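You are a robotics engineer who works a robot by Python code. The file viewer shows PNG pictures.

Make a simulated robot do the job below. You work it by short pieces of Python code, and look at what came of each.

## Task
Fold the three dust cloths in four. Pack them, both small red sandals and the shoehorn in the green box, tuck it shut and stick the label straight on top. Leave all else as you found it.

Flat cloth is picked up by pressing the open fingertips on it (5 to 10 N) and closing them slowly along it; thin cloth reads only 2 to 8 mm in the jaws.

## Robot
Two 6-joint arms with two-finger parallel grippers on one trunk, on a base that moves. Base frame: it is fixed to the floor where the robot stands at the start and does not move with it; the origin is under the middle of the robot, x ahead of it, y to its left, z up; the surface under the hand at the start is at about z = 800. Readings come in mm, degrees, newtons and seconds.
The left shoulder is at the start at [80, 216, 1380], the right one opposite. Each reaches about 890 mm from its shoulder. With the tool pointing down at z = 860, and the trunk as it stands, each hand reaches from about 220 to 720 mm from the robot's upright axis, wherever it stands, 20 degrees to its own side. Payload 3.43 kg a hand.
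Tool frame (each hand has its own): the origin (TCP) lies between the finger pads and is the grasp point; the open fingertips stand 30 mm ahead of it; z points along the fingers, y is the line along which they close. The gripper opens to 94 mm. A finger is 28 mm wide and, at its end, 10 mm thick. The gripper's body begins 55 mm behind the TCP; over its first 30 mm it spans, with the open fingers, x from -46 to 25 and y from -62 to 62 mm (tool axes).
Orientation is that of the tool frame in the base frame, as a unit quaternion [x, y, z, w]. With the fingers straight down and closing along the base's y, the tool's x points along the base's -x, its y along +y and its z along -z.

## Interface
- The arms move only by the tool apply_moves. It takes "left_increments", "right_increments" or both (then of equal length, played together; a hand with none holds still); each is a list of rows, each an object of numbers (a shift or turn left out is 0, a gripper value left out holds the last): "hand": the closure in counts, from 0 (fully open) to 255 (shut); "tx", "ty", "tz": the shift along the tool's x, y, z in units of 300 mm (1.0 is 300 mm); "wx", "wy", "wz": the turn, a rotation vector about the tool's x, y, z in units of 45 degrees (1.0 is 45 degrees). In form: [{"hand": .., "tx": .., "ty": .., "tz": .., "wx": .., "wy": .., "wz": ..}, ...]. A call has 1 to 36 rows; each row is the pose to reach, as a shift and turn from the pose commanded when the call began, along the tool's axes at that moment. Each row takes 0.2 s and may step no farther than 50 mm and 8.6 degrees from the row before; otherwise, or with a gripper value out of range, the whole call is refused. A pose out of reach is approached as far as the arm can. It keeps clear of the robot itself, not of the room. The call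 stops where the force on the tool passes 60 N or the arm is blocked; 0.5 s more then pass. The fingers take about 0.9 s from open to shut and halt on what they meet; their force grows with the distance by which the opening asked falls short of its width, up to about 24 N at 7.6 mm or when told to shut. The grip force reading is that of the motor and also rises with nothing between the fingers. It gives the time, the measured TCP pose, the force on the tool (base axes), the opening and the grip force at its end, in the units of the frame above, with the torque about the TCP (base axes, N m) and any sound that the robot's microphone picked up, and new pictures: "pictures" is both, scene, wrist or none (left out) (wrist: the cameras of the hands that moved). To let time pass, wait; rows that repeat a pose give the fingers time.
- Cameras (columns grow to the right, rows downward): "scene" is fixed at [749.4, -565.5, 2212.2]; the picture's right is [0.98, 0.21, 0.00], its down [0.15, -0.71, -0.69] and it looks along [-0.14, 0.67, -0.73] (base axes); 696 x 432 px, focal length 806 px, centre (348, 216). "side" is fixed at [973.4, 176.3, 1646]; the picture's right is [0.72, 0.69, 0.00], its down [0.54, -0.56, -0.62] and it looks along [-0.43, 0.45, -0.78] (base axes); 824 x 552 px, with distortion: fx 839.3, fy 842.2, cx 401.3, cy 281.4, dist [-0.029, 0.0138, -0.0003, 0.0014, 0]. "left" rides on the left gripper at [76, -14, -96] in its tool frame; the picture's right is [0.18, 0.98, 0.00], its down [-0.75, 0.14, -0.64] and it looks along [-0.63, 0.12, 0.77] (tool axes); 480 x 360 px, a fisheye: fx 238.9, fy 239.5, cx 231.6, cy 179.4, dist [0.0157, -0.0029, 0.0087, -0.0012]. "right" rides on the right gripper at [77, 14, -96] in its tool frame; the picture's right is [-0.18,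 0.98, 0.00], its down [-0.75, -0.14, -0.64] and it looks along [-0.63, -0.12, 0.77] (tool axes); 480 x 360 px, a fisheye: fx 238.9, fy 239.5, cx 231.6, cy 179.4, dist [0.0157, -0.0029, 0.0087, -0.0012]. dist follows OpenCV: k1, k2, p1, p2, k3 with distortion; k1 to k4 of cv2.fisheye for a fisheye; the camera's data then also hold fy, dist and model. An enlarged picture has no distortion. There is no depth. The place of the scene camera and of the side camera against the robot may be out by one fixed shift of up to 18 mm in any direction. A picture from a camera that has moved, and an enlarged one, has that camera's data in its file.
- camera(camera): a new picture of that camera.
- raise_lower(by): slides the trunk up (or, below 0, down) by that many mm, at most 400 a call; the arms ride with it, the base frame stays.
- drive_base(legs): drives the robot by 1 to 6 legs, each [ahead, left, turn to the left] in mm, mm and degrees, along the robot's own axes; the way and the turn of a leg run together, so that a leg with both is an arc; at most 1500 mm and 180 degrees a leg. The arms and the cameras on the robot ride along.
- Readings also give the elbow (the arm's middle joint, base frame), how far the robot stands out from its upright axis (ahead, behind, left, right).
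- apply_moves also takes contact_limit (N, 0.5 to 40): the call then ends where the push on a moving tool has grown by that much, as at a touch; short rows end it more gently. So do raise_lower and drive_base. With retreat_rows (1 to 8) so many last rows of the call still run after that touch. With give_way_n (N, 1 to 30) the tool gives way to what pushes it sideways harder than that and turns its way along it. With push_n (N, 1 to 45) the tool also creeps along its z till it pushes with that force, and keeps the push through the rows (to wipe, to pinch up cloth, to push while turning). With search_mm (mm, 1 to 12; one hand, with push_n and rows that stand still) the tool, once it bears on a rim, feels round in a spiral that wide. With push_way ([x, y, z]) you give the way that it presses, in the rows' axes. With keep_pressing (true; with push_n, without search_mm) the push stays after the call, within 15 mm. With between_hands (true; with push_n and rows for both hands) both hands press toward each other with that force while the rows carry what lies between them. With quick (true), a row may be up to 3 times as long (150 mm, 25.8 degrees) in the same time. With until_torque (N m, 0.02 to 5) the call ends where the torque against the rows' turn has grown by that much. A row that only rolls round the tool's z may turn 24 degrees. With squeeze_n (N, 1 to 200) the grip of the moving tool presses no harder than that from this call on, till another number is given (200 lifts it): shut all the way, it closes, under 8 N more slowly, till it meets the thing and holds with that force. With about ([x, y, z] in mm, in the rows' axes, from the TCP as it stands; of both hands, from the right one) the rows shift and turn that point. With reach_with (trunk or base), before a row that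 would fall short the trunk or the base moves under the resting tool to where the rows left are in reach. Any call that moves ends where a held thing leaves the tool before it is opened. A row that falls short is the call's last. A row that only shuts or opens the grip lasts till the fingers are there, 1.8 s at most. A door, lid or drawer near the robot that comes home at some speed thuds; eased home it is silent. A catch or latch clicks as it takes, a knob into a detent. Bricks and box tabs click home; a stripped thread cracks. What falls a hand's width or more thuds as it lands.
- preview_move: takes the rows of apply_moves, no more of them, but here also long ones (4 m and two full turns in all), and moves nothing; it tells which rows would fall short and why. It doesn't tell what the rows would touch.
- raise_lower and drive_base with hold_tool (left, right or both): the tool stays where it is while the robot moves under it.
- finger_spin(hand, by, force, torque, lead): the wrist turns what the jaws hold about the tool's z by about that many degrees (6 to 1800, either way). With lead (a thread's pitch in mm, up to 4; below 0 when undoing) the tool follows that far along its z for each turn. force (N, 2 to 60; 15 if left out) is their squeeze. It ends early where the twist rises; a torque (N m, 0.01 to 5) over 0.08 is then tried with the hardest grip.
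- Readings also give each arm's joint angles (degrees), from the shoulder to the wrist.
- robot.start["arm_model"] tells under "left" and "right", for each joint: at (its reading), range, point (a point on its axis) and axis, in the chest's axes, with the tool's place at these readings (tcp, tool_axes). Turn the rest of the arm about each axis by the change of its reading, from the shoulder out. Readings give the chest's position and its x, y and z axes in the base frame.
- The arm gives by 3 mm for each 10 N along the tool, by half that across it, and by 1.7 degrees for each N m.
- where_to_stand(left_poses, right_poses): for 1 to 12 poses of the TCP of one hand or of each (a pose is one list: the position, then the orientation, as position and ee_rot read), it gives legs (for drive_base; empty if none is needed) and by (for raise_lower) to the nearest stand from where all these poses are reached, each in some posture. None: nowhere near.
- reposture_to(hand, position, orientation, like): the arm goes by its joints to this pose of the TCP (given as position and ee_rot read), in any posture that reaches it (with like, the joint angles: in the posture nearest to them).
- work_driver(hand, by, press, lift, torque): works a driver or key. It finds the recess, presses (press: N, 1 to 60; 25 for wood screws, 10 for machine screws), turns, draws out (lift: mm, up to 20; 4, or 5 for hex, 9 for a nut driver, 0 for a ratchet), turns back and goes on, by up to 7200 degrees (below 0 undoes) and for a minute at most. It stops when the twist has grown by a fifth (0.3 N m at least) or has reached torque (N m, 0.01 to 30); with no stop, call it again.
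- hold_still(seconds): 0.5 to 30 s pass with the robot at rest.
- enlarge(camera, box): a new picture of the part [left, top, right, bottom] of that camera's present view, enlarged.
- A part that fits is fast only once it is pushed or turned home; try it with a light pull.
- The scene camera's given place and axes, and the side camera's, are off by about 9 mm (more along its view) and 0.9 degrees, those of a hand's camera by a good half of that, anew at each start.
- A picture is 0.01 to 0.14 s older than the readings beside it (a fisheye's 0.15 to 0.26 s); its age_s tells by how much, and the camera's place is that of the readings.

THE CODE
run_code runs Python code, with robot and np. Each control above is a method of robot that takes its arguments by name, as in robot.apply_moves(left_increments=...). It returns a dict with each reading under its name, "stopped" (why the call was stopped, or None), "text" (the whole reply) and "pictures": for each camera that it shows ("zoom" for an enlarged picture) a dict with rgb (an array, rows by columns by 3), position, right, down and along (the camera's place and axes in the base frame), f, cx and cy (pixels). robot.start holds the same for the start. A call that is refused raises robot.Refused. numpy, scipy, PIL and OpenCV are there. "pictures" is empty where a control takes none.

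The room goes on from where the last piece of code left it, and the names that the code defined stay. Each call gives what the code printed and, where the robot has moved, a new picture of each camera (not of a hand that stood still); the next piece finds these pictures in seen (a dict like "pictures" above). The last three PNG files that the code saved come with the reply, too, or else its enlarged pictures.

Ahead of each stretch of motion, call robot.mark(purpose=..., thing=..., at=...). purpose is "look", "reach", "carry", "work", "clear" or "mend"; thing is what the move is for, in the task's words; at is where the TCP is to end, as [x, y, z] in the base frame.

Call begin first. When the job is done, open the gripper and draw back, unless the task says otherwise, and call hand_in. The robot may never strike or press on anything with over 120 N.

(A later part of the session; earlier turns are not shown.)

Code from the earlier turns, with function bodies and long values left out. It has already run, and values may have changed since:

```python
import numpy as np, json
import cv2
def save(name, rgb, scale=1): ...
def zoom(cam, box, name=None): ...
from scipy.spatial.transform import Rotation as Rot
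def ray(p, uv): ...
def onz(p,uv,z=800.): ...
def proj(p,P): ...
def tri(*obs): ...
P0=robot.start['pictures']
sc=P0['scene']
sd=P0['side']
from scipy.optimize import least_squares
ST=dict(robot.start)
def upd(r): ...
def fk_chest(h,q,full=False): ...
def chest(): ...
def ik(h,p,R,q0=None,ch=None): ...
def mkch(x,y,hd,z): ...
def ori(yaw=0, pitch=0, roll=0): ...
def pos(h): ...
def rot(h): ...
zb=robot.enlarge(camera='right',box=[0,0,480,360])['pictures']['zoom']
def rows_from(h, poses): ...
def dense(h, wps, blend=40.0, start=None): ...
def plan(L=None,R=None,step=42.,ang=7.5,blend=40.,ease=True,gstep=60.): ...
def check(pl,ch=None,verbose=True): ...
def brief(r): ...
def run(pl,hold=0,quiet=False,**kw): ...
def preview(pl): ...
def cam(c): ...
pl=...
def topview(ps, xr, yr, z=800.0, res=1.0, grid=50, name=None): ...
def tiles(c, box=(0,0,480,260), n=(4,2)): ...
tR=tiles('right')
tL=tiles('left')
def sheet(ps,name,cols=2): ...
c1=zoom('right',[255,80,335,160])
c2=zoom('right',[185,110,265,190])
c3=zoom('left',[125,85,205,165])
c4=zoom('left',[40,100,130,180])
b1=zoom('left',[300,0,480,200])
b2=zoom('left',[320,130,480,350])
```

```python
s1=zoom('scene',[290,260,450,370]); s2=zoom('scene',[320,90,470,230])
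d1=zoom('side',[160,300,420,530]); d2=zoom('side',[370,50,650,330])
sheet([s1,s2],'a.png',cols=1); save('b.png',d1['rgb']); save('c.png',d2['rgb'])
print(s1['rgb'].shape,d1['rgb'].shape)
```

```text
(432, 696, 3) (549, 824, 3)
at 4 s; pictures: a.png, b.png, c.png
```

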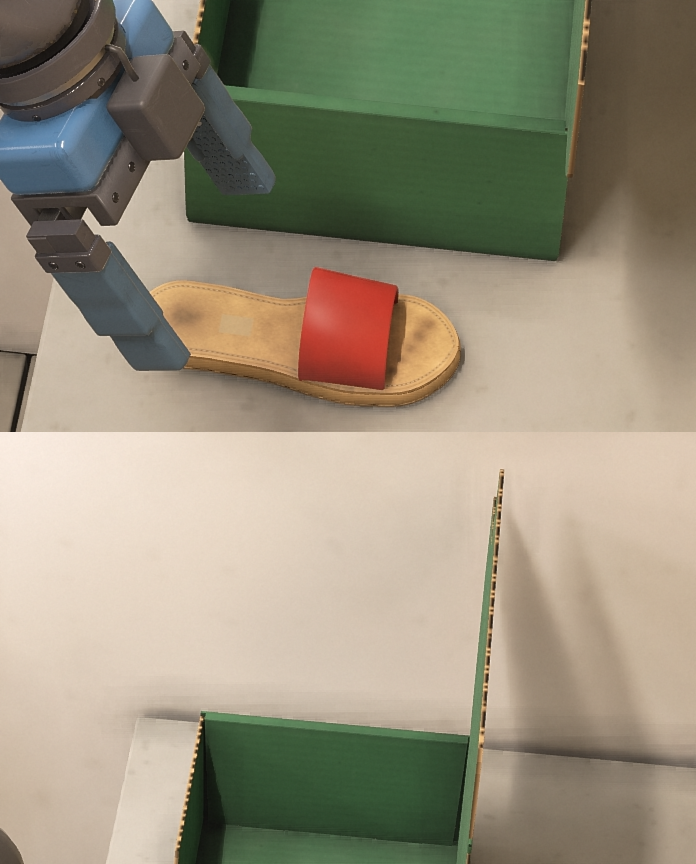

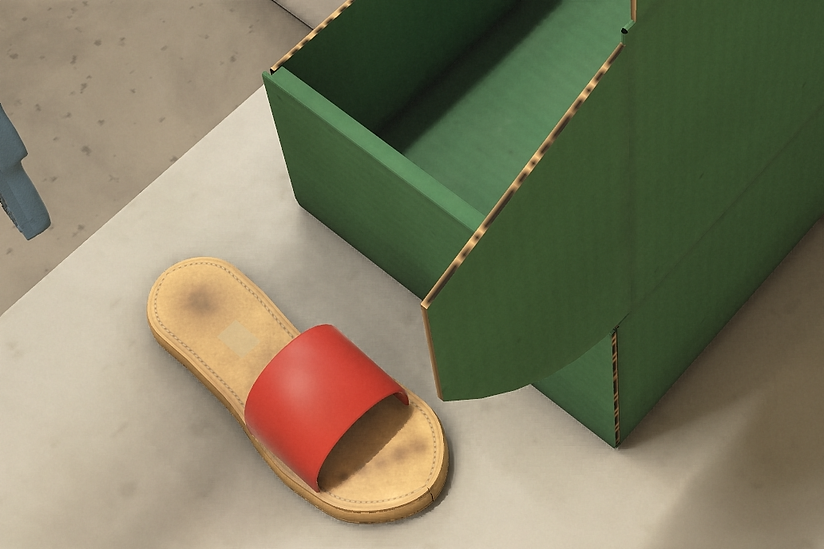

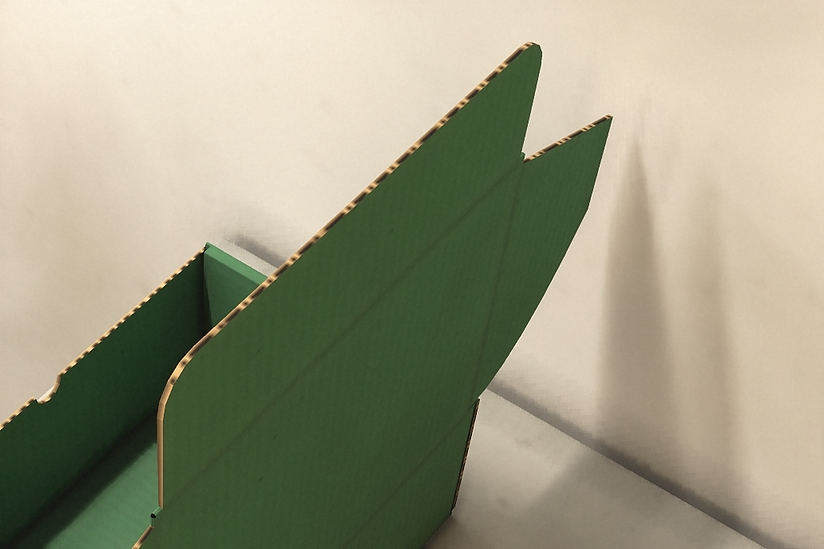

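```python
COR={'scene':np.zeros(6),'side':np.zeros(6)}
def fixcam(p,c):
    c=COR[c] if isinstance(c,str) else c
    q=dict(p); Rr=Rot.from_rotvec(np.radians(c[3:])).as_matrix()
    q['position']=np.array(p['position'])+c[:3]
    for k in('right','down','along'): q[k]=Rr@np.array(p[k])
    return q
def boxpt(b,fx,fy,fz):
    x,y,yaw,D,W,H=b; Rz=Rot.from_euler('z',yaw,degrees=True).as_matrix()
    return np.array([x,y,800.])+Rz@np.array([fx*D,fy*W,fz*H])
def tipc(p,R,s,o=94): return np.array(p)+R@np.array([0,s*(o/2+4),29.])
pL0=np.array(robot.start['left_position']); RL0=Rot.from_quat(robot.start['left_ee_rot']).as_matrix()
OB=[('scene',s1,(187,221),(0,0,0)),('scene',s1,(560,260),(1,0,0)),('scene',s1,(569,133),(1,0,1)),('scene',sc,(328,283),(0,0,1)),('scene',s2,(202,280),(0,1,1)),
('side',d1,(263,73),(0,0,1)),('side',d1,(298,204),(0,0,0)),('side',d1,(617,448),(1,0,0)),('side',d1,(614,330),(1,0,1)),('side',d2,(207,242),(0,1,1)),('side',d2,(479,399),(1,1,1)),('side',d2,(452,513),(1,1,0)),
('left',b1,(301,148),(0,0,0)),('left',b1,(165,352),(1,0,0)),('left',b1,(358,233),(0,0,1)),('left',b1,(174,408),(1,0,1))]
FT=[('scene',s1,(160,366),tipc(pos('left'),rot('left'),-1)),('scene',s1,(247,190),tipc(pos('left'),rot('left'),1)),('side',d1,(35,228),tipc(pos('left'),rot('left'),1)),
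('side',sd,(237,140),tipc(pL0,RL0,-1)),('side',sd,(296,104),tipc(pL0,RL0,1)),('scene',sc,(241,201),tipc(pL0,RL0,-1))]
def dist(p,uv,X):
    o,d=ray(p,uv); v=X-o; return v-d*(v@d)
def f(x):
    b=x[:6]; C={'scene':x[6:12],'side':x[12:18],'left':x[18:24]}; r=[]
    for c,p,uv,k in OB: r+=list(dist(fixcam(p,C[c]),uv,boxpt(b,*k))/1.0)
    for c,p,uv,X in FT: r+=list(dist(fixcam(p,C[c]),uv,X)/2.)
    r+=list(x[6:9]/12)+list(x[9:12]/.6)+list(x[12:15]/12)+list(x[15:18]/.6)+list(x[18:21]/3)+list(x[21:24]/.35)
    return np.array(r)
s=least_squares(f,np.r_[495,432,4,205,300,120,np.zeros(18)])
np.set_printoptions(precision=2); print(s.x.reshape(4,6)); np.set_printoptions(precision=1)
print(np.linalg.norm(s.fun[:66].reshape(-1,3),axis=1))
BOX=s.x[:6]; COR['scene']=s.x[6:12]; COR['side']=s.x[12:18]; COR['left0']=s.x[18:24]
for k in [(0,0,1),(1,0,1),(1,1,1),(0,1,1)]: print(k,boxpt(BOX,*k))
def onplane(p,uv,P,n):
    o,d=ray(p,uv); return o+d*((P-o)@n)/(d@n)
n=boxpt(BOX,1,0,0)-boxpt(BOX,0,0,0); n/=np.linalg.norm(n); Pb=boxpt(BOX,1,0,1)
for nm,p,uv in [('flapR top tip',d1,(423,304)),('flapR low tip',d1,(441,400)),('lid R top',d1,(624,40)),('flapL top',d2,(611,117)),('flapL low',d2,(588,209)),('lid L top',d2,(523,160)),('tuck top L',d2,(533,42)),('tuck top R',d2,(192,350))]:
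    print(nm,onplane(fixcam(p,'side'),uv,Pb,n))
print('tuck top', tri((fixcam(s2,'scene'),(502,38)),(fixcam(d2,'side'),(531,42))))
print('flapL top', tri((fixcam(s2,'scene'),(495,65)),(fixcam(d2,'side'),(610,116))))
print('flapR low', tri((fixcam(s1,'scene'),(570,176)),(fixcam(d1,'side'),(441,400))))
```

```text
[[495.22 431.37   4.17 203.5  306.01 112.84]
 [  7.69  -5.64  -2.65  -0.14   0.38  -0.21]
 [  2.72  -2.52   3.78   0.27  -0.66  -0.82]
 [ -5.09  -2.26   0.9   -0.32  -0.3    0.3 ]]
[0.2 1.1 1.3 1.4 0.7 1.  0.8 0.  0.2 1.4 0.5 0.5 1.3 0.5 1.8 1.3 0.7 0.4 2.5 0.9 1.8 1.6]
(0, 0, 1) [495.2 431.4 912.8]
(1, 0, 1) [698.2 446.2 912.8]
(1, 1, 1) [675.9 751.4 912.8]
(0, 1, 1) [473.  736.6 912.8]
flapR top tip [ 705.  353. 1068.]
flapR low tip [705.  353.2 997.8]
lid R top [ 697.5  455.8 1104.3]
flapL top [ 669.2  843.5 1065. ]
flapL low [669.1 845.8 995.6]
lid L top [ 676.7  741.1 1104.4]
tuck top L [ 677.9  724.1 1185.8]
tuck top R [ 695.7  480.1 1189.1]
tuck top (array([ 678.5,  720.8, 1187. ]), array([0.8, 0.8]))
flapL top (array([ 667.9,  844.6, 1063.5]), array([0.6, 0.6]))
flapR low (array([705.1, 353.2, 997.9]), array([0.1, 0.1]))
at 4 s; pictures: none, as the robot has not moved
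```

```python
def q4(R): return [float(v) for v in Rot.from_matrix(R).as_quat()]
for x in (850,950,1050):
    r=robot.where_to_stand(left_poses=[[x,200,832]+q4(ori())],right_poses=[[x,-60,832]+q4(ori())]); print(x,r['text'])
print(ST['stands out'], ST['robot x, y, heading'])
e1=zoom('scene',[0,200,200,432]); e2=zoom('right',[120,0,400,60]); e3=zoom('left',[100,0,380,60]); e4=zoom('right',[0,0,120,120])
save('a.png',e1['rgb']); sheet([e2,e3,e4],'b.png'); save('c.png',P0['left']['rgb'],2)
```

```text
850 legs: [[300.0, 75.0, 0.0]]
by: -100.0
950 legs: [[300.0, 75.0, 0.0]]
by: -200.0
1050 legs: None
by: None
[590.0, 330.0, 310.0, 300.0] [1.9, 1.6, 0.0]
at 4 s; pictures: scene, side, a.png, b.png, c.png
```

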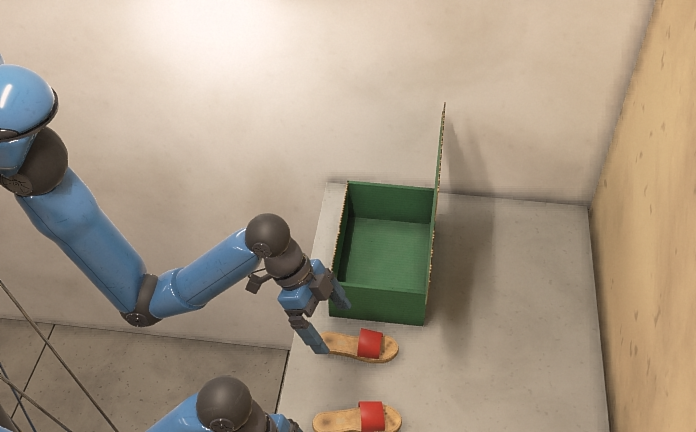

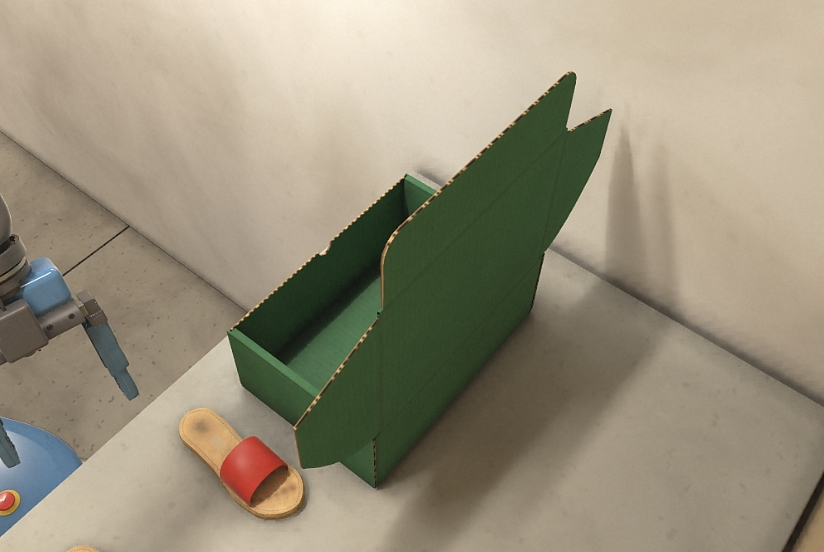

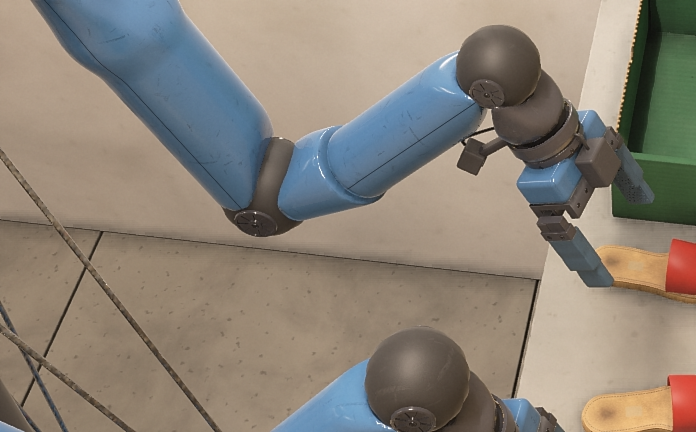

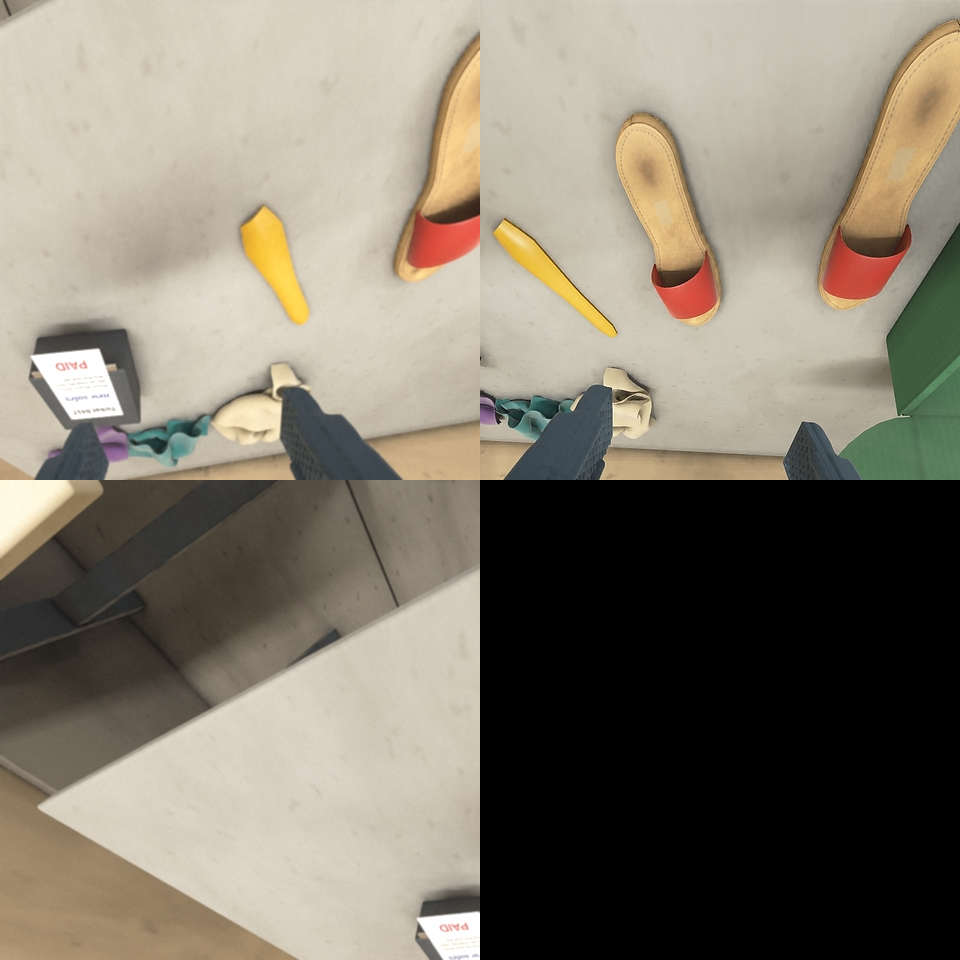

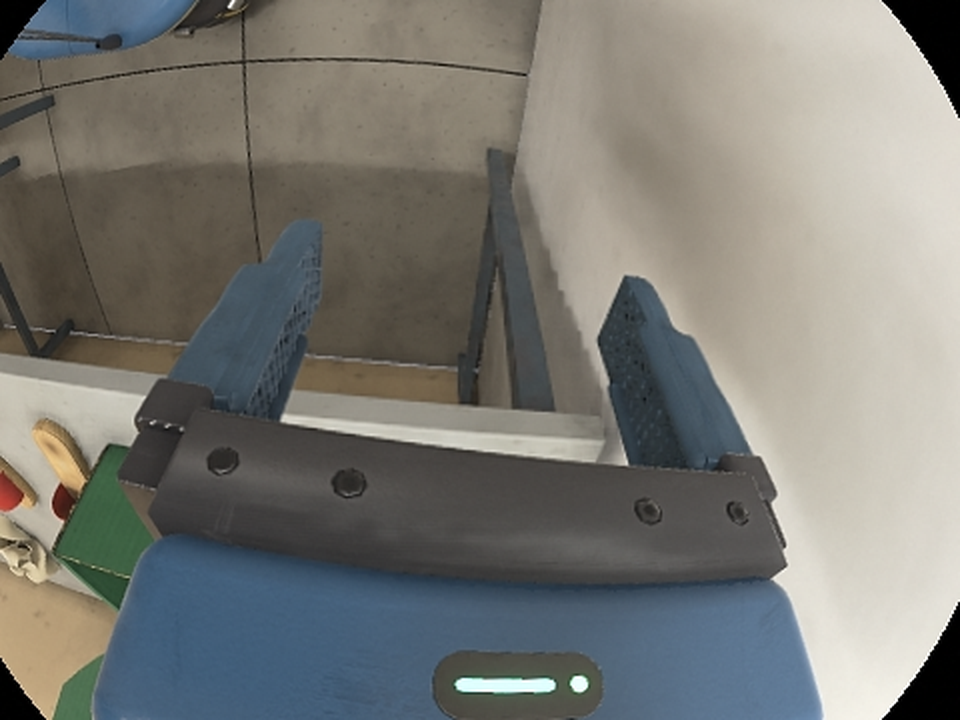

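```python
print('foot', tri((pl_:=P0['left'],(26,50.5)),(P0['right'],(134,37))), onz(e4,(143,125),20), onz(P0['right'],(134,37),20))
print('side top edge', onz(e4,(78,12),720),onz(e4,(0,97),720), onz(zb,(72,208),720))
print('side top corner', tri((e4,(78,12)),(zb,(72,208))))
print('base right side', onz(zb,(120,45),250), onz(zb,(120,45),200))
S=lambda p:fixcam(p,'scene'); Dd=lambda p:fixcam(p,'side')
for P in [(760,200,960),(760,200,820),(760,100,1000),(700,200,1000),(760,200,1200),(600,200,960),(800,250,800)]:
    print(P,proj(S(sc),P),proj(Dd(sd),P))
ch=mkch(260,40,0,1380)
for h,p,R in [('left',(808,80,830),ori(0,0)),('left',(780,200,1220),ori(0,40)),('left',(780,200,1220),ori(0,50)),('left',(910,220,960),ori(0,20)),('left',(760,220,830),ori(0,30)),('right',(960,-45,830),ori(10,20)),('right',(880,-225,830),ori(0,10)),('right',(900,-60,830),ori(0,0))]:
    print(h,p,*ik(h,p,R,None,ch))
```

```text
foot (array([ 372.4, -309.9,   -7.6]), array([4.1, 4.1])) [ 428.5 -844.3   20. ] [ 376.2 -297.2   20. ]
side top edge [ 405.7 -331.   720. ] [ 416.6 -431.2  720. ] [ 417.6 -365.6  720. ]
side top corner (array([ 410.9, -305.5,  757.5]), array([1.3, 1.3]))
base right side [  22.8 -265.7  250. ] [  -0.4 -290.   200. ]
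(760, 200, 960) [443.9 390.9] [209.2 668. ]
(760, 200, 820) [438. 430.] [235.6 708. ]
(760, 100, 1000) [438.2 430.1] [ 84.9 766.1]
(700, 200, 1000) [411.4 372.7] [150.2 597. ]
(760, 200, 1200) [456.2 309. ] [134.3 554.1]
(600, 200, 960) [355.2 375.2] [ 89.4 530.3]
(800, 250, 800) [461.  415.9] [308.1 702.2]
left (808, 80, 830) [-20.6  24.1   0.   67.3   0.  -91.4  20.6] 4.197494130993202e-12
left (780, 200, 1220) [ -10.4   21.6    0.   138.4   -7.9 -115.     4. ] 36.948749430259355
left (780, 200, 1220) [ -11.1   21.4    0.   142.9   -9.3 -114.5    3.3] 7.252707022728248e-13
left (910, 220, 960) [ -4.1  26.    0.   85.5  -1.4 -91.5   3.8] 2.868246202502343e-09
left (760, 220, 830) [ -6.4  -5.8   0.  101.   -3.5 -65.4   7. ] 3.661272419286488e-13
right (960, -45, 830) [-12.1  39.9   0.   37.8  -0.9 -57.8   2.5] 2.0001986490680215e-10
right (880, -225, 830) [  5.6  25.5   0.   64.5   1.  -80.1  -5.7] 4.0263402973693593e-10
right (900, -60, 830) [-11.7  41.4   0.   37.4  -0.  -78.9  11.7] 6.514875346631562e-09
at 4 s; pictures: none, as the robot has not moved
```

```python
robot.mark(purpose='reach',thing='dust cloths',at=[825,225,1060])
r=upd(robot.drive_base(legs=[[250,72,-8]])); brief(r); print(r['robot x, y, heading'],r['chest position'],r['left_elbow'],r['right_elbow'])
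```

```text
t=6.5 stopped=None
  left [814.7, 213.7, 1061.0] F [1.4, 1.7, -0.2] open 93.9 grip 0.1
  right [790.2, -95.5, 1081.2] F [0.3, 1.5, 1.2] open 93.9 grip 0.0
[245.8, 52.8, -7.9] [245.8, 53.1, 1379.8] [473.0, 252.0, 1034.0] [466.0, -135.0, 1060.0]
at 6 s; pictures: scene, right, left, side
```

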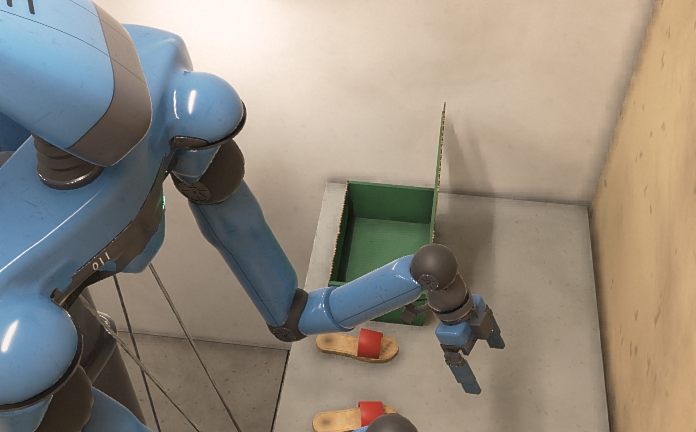

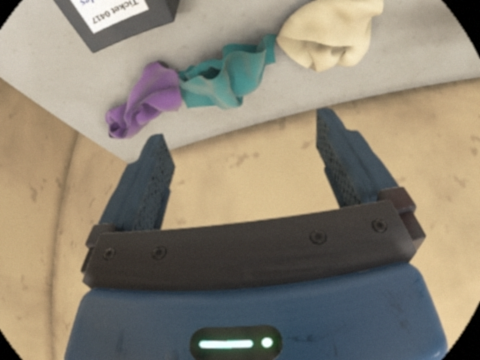

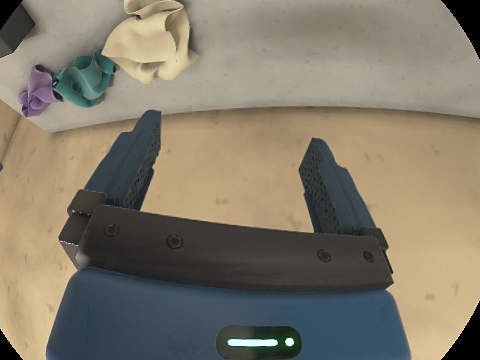

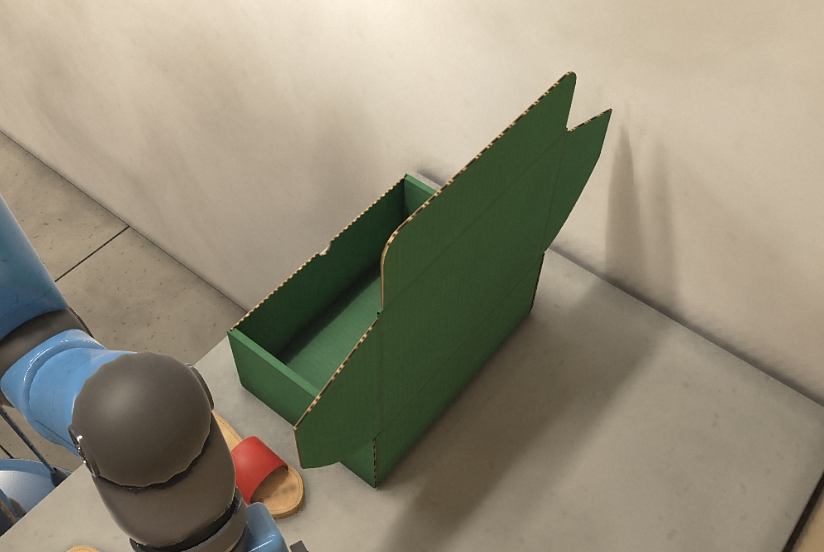

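```python
def zoomat(c,P,half=50):
    p=cam(c); u,v=proj(p,P)
    u=float(np.clip(u,half,p['rgb'].shape[1]-half)); v=float(np.clip(v,half,p['rgb'].shape[0]-half))
    return zoom(c,[int(u-half),int(v-half),int(u+half),int(v+half)])
def flip(p):
    # same picture turned by 180 degrees, with its camera data changed to match
    q=dict(p); H,W=p['rgb'].shape[:2]; q['rgb']=np.ascontiguousarray(p['rgb'][::-1,::-1])
    q['right']=-np.array(p['right']); q['down']=-np.array(p['down']); q['cx']=W-1-p['cx']; q['cy']=H-1-p['cy']; return q
k1=flip(zoomat('left',(900,70,820),58)); k2=flip(zoomat('right',(900,70,820),62))
k3=flip(zoomat('left',(950,-120,820),42)); k4=flip(zoomat('right',(950,-120,820),58))
sheet([k1,k2,k3,k4],'a.png')
k5=flip(zoomat('left',(950,-290,820),40)); k6=flip(zoomat('right',(950,-290,820),50))
sheet([k5,k6],'b.png')
tR=tiles('right',(0,0,480,160),(4,1)); topview(tR,(700,1120),(-450,200),z=805,res=.65,name='c.png')
```

```text
at 6 s; pictures: a.png, b.png, c.png
```

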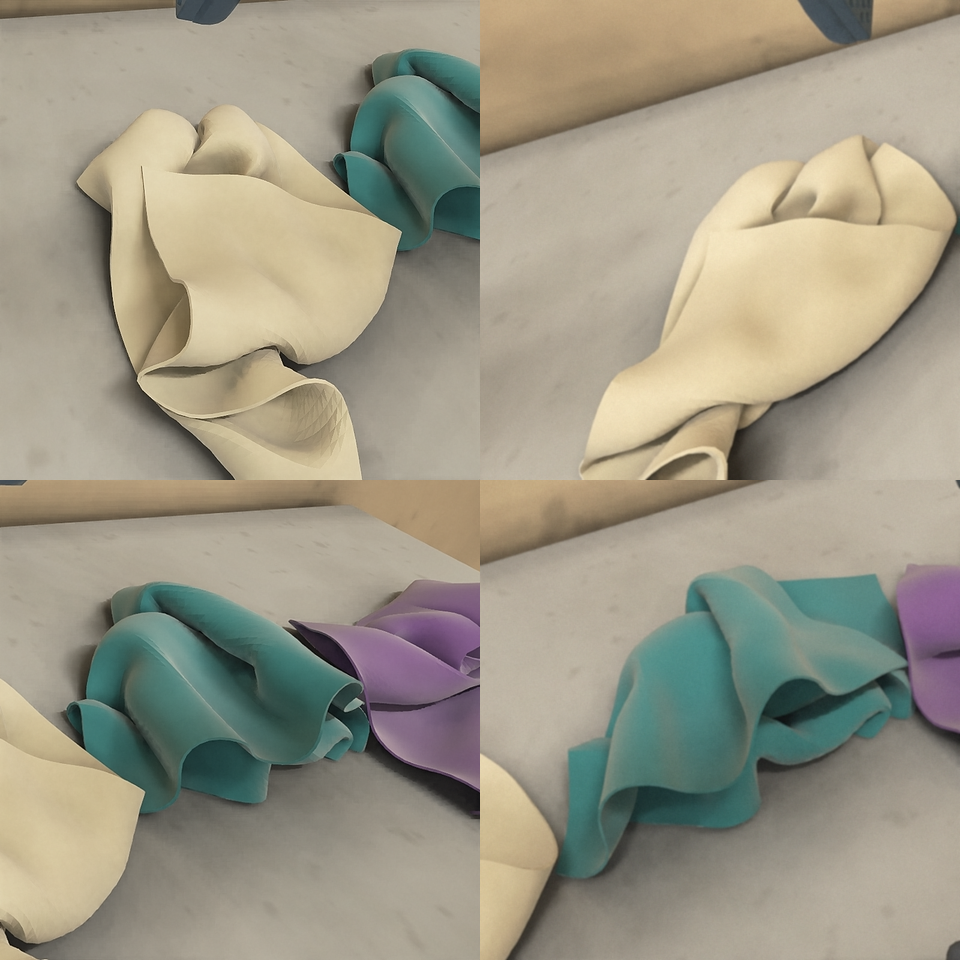

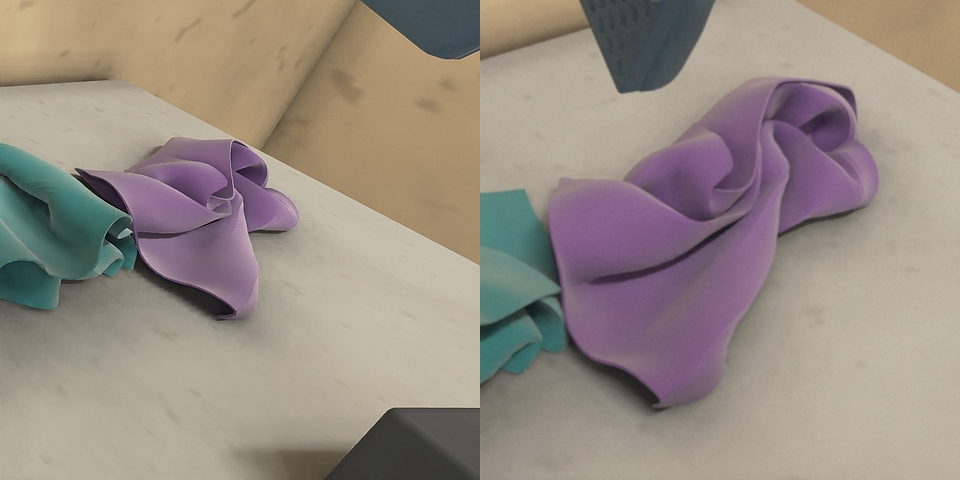

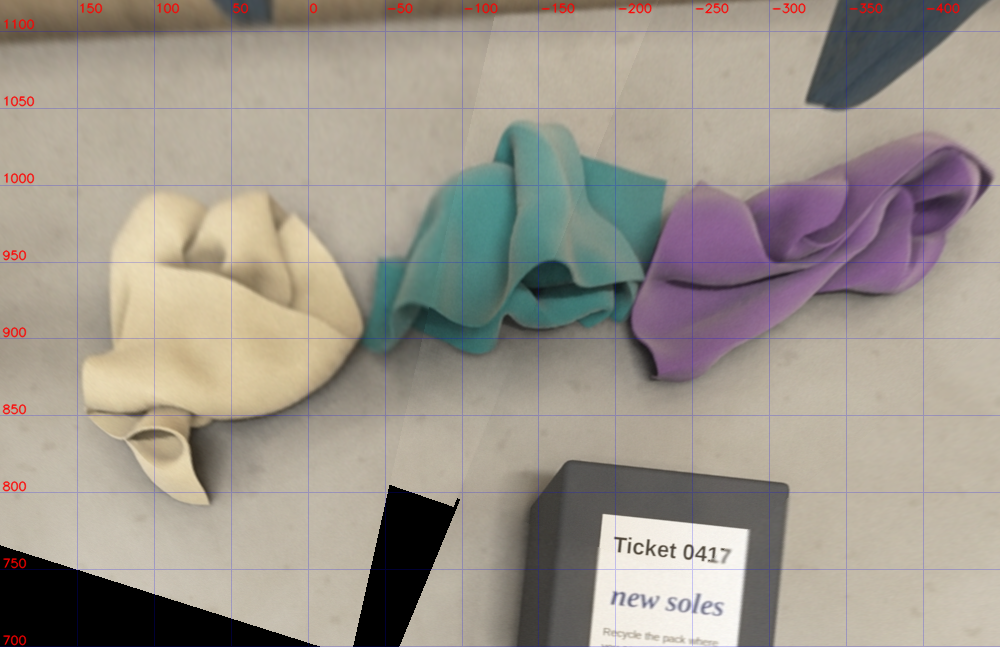

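```python
f1,f2,f3,f4=flip(c1),flip(c2),flip(c3),flip(c4)
print('B',tri((k1,(141,166)),(k2,(230,231))), tri((k1,(141,166)),(f3,(123,118))), tri((k1,(141,166)),(f3,(123,118)),(k2,(230,231))))
print('A',tri((f1,(183,398)),(f3,(267,384))), onz(f1,(183,398),801), onz(f3,(267,384),801))
print('tongue left',tri((f1,(110,399)),(f3,(180,362))), onz(f1,(110,399),801))
print('kink',tri((k1,(180,281)),(f3,(134,166))))
print('fold pt',tri((k1,(139,378)),(f3,(84,254)),(k2,(100,470))))
print('right tip',tri((k1,(402,231)),(k2,(477,225))))
print('back left corner',tri((k1,(76,183)),(f3,(55,157))))
g1=flip(zoomat('left',(925,100,825),28)); g2=flip(zoomat('left',(820,90,810),36)); g3=flip(zoomat('right',(820,90,810),40))
print(proj(cam('left'),(800,70,800)),proj(cam('right'),(800,70,800)))
sheet([g1,g2,g3],'a.png')
```

```text
B (array([921.1,  96.3, 843.6]), array([1.3, 1.3])) (array([927.7,  92.3, 832.9]), array([1.1, 1.1])) (array([922.3,  96. , 839.4]), array([1.3, 3.6, 3.5]))
A (array([789.2,  63.7, 802.9]), array([1.2, 1.2])) [792.9  64.8 801. ] [789.6  62.9 801. ]
tongue left (array([801.4,  92.3, 798.6]), array([0.1, 0.1])) [798.8  91.2 801. ]
kink (array([860.2, 105. , 847.6]), array([0.5, 0.5]))
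fold pt (array([839.2, 127.8, 823.7]), array([2.1, 5.1, 4.4]))
right tip (array([889. , -37.1, 823.3]), array([0.7, 0.7]))
back left corner (array([950.4, 115.5, 795.8]), array([0.8, 0.8]))
[138.6 -17.3] [335.7 -35.6]
at 6 s; pictures: a.png
```

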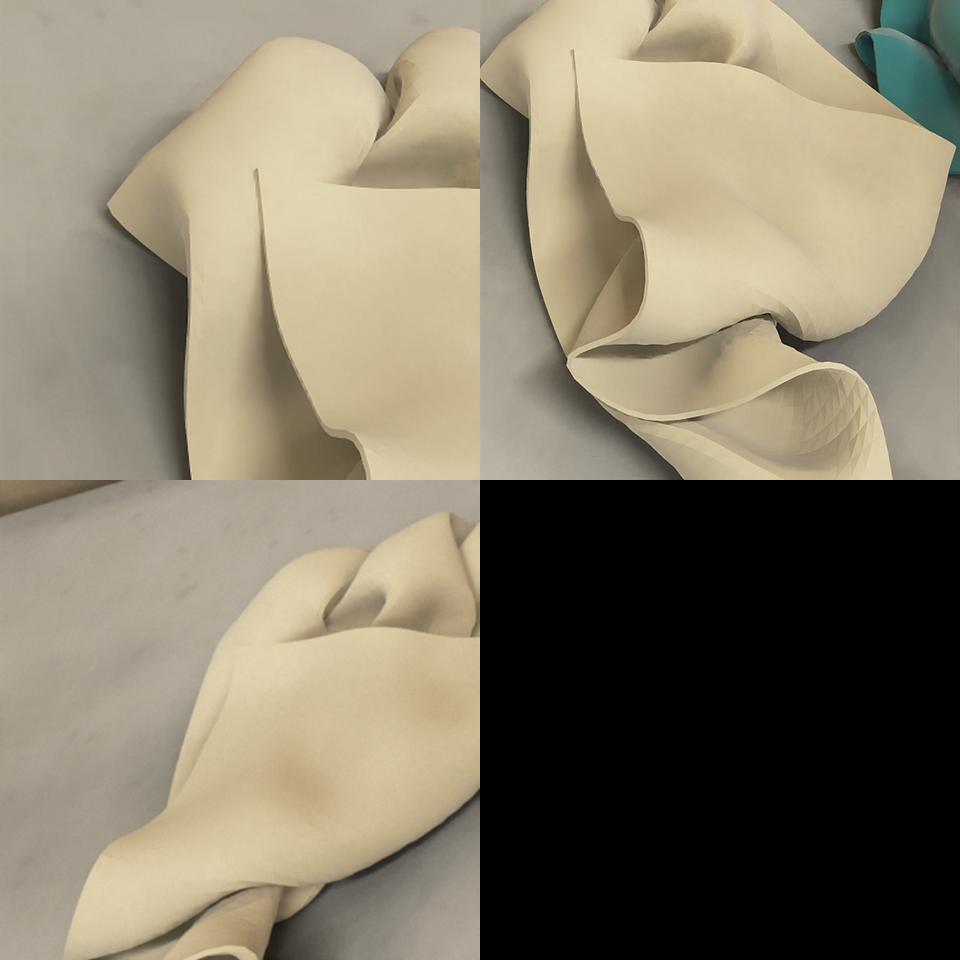

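```python
def cnt(w): return 255*(1-w/94.)
def tcp(tip,R): return np.array(tip,float)-30*R[:,2]
def tip(h): return pos(h)+30*rot(h)[:,2]
def Ry(a): return Rot.from_euler('y',-a,degrees=True).as_matrix()   # a>0: fingers swing to base +x
def Rx(a): return Rot.from_euler('x',a,degrees=True).as_matrix()    # a>0: fingers swing to base +y
def Rz(a): return Rot.from_euler('z',a,degrees=True).as_matrix()
RB=ori(0,0,-45); RA=ori(-47)
tB=np.array([910,83,836.]); tA=np.array([800,74,800.])
pl=plan(L=[(tcp(tB,RB)-55*RB[:,2],RB,cnt(44))],R=[(tcp(tA,RA)+[0,-5,60],RA,cnt(40))])
check(pl); r=preview(pl)
for h,p,R in [('left',tcp(tB,RB),RB),('right',tcp(tA,RA),RA),('left',(800,190,1130),Ry(30)@ori(90)),('right',(800,-30,1130),Ry(30)@ori(90)),('left',(760,190,840),Ry(45)@ori(90)),('right',(760,-30,840),Ry(45)@ori(90))]:
    q,e=ik(h,p,R); print(h,q,round(e,1),fk_chest(h,q,True)[2][3]@chest()[1].T+chest()[0])
```

```text
left 8 rows; worst ik err 0.0 
   qmin [   7.2   13.5    0.    48.4   11.3 -106.7  -10. ] qmax [ 11.6  35.9   0.  120.1  44.9 -88.5  -1.4] 
   qend [ 11.6  35.9   0.   48.4  44.9 -88.5  -6.3]
right 8 rows; worst ik err 0.0 
   qmin [ -33.6   22.8    0.    59.1  -10.2 -112.2   19.1] qmax [-21.9  35.4   0.  111.4   0.  -94.6  72.5] 
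   qend [-33.6  35.4   0.   59.1   0.  -94.6  72.5]
every row is in reach
left [  7.6  39.3   0.   34.9  46.2 -78.5 -10.8] 0.0 [ 614.3  252.4 1123.6]
right [-34.1  38.2   0.   43.2   0.  -81.5  72.9] 0.0 [ 522.4  -61.  1118.4]
left [  -2.6   17.1    0.   130.1   -6.1 -115.    96.5] 18.0 [ 495.2  228.6 1044.6]
right [ -27.6   28.2    0.   114.1  -10.4 -113.5  -77.2] 0.0 [ 487.2 -104.1 1078.4]
left [ -5.9 -13.9   0.  104.3 -13.6 -47.2 109.4] 0.0 [ 306.8  267.6 1019.2]
right [-32.1  -0.8   0.   91.6 -21.7 -50.5 -58.4] 0.0 [ 324.2 -158.8 1017.1]
at 6 s; pictures: scene, side
```

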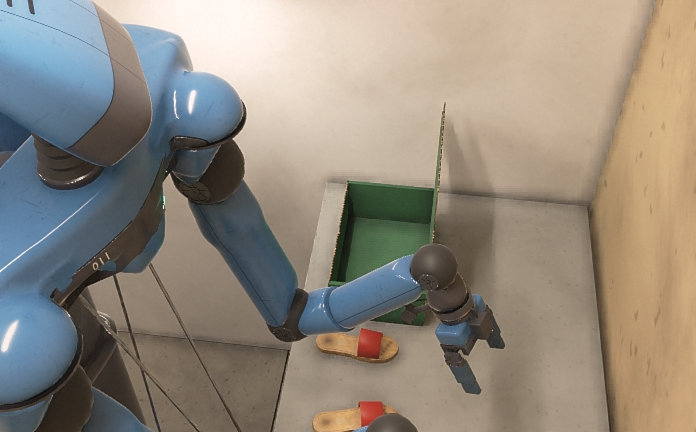

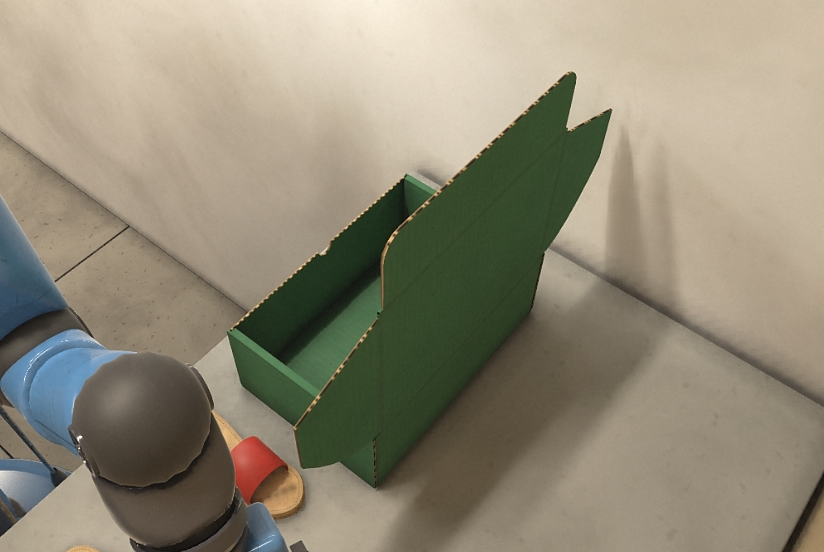

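```python
robot.mark(purpose='reach',thing='cream dust cloth corners',at=[float(v) for v in tcp(tA,RA)])
r=run(pl)
def overlay(p,h,Pt=None,R=None,w=None,pts=()):
    im=np.ascontiguousarray(p['rgb']).astype(np.uint8).copy()
    if Pt is not None:
        for s in(-1,1):
            c=[np.array(Pt)+R@np.array([a,s*(w/2+b),0]) for a,b in[(-14,0),(14,0),(14,10),(-14,10)]]
            cv2.polylines(im,[np.round(proj(p,c)).astype(np.int32)],True,(255,0,0),1,cv2.LINE_AA)
    for P in pts:
        u=proj(p,P); cv2.circle(im,(int(round(u[0])),int(round(u[1]))),3,(0,0,255),1,cv2.LINE_AA)
    return im
g1=flip(zoomat('left',(920,95,838),60)); g2=flip(zoomat('right',(800,74,803),60))
sheet([overlay(g1,'left',tB,RB,44,[(922,96,840)]),overlay(g2,'right',tA,RA,40,[(790,64,802)])],'a.png')
```

```text
t=8.5 stopped=None
  left [912.0, 143.9, 895.4] F [0.5, 1.0, 1.6] open 44.4 grip 0.1
  right [801.4, 69.5, 889.1] F [-0.4, -1.1, 1.6] open 39.9 grip 0.1
at 8 s; pictures: scene, right, left, side, a.png
```

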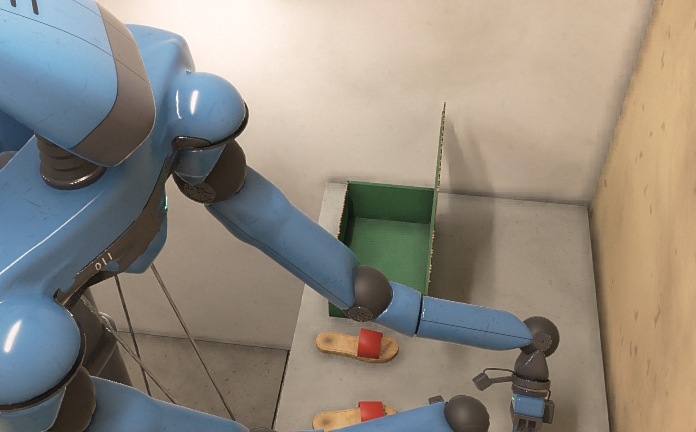

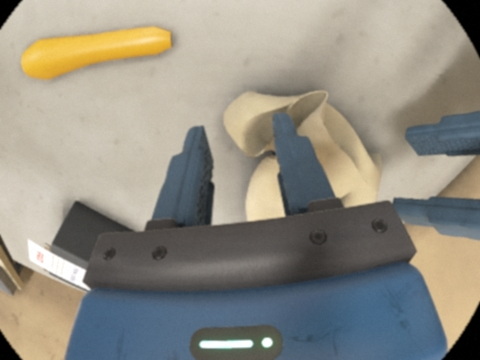

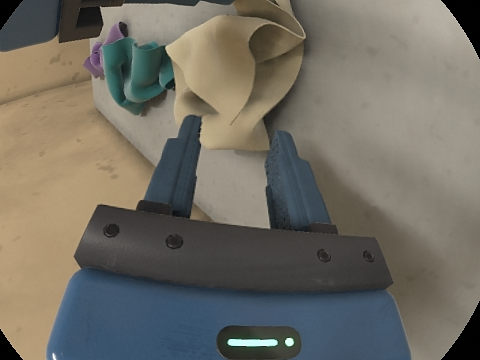

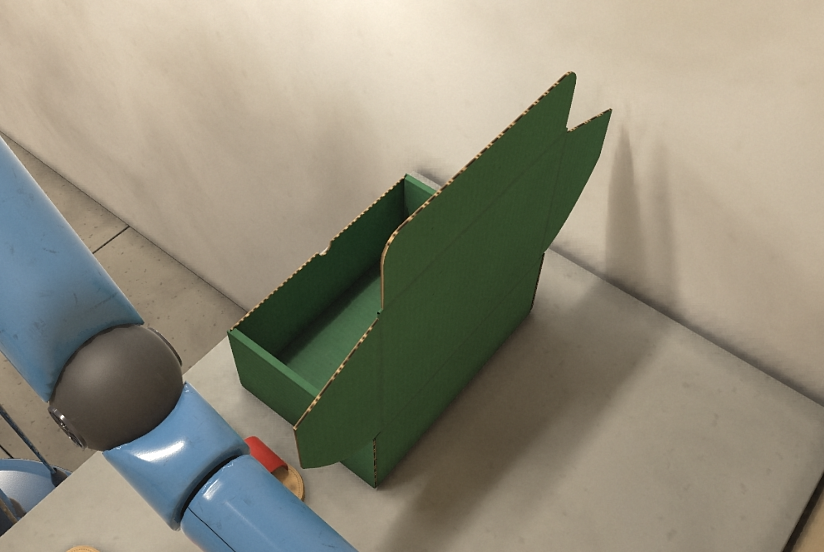

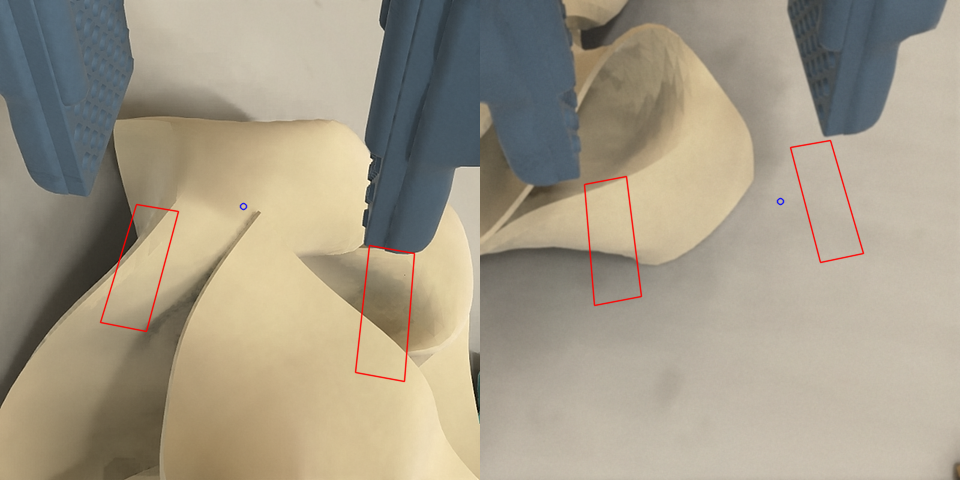

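```python
tR3=tiles('right',(0,0,480,240),(4,2)); tL3=tiles('left',(0,0,480,240),(4,2))
def enh(im):
    g=cv2.cvtColor(im,cv2.COLOR_RGB2GRAY).astype(np.float32)
    return np.clip(128+10*(cv2.GaussianBlur(g,(0,0),1.2)-cv2.GaussianBlur(g,(0,0),8)),0,255).astype(np.uint8)
V={'L1':tL,'R2':tR,'R3':tR3,'L3':tL3}
ims={k:topview(v,(560,1100),(-200,400),res=1.,grid=0) for k,v in V.items()}
sheet([np.dstack([enh(i)]*3) for i in ims.values()],'a.png')
sheet(list(ims.values()),'b.png')
```

```text
at 8 s; pictures: a.png, b.png
```

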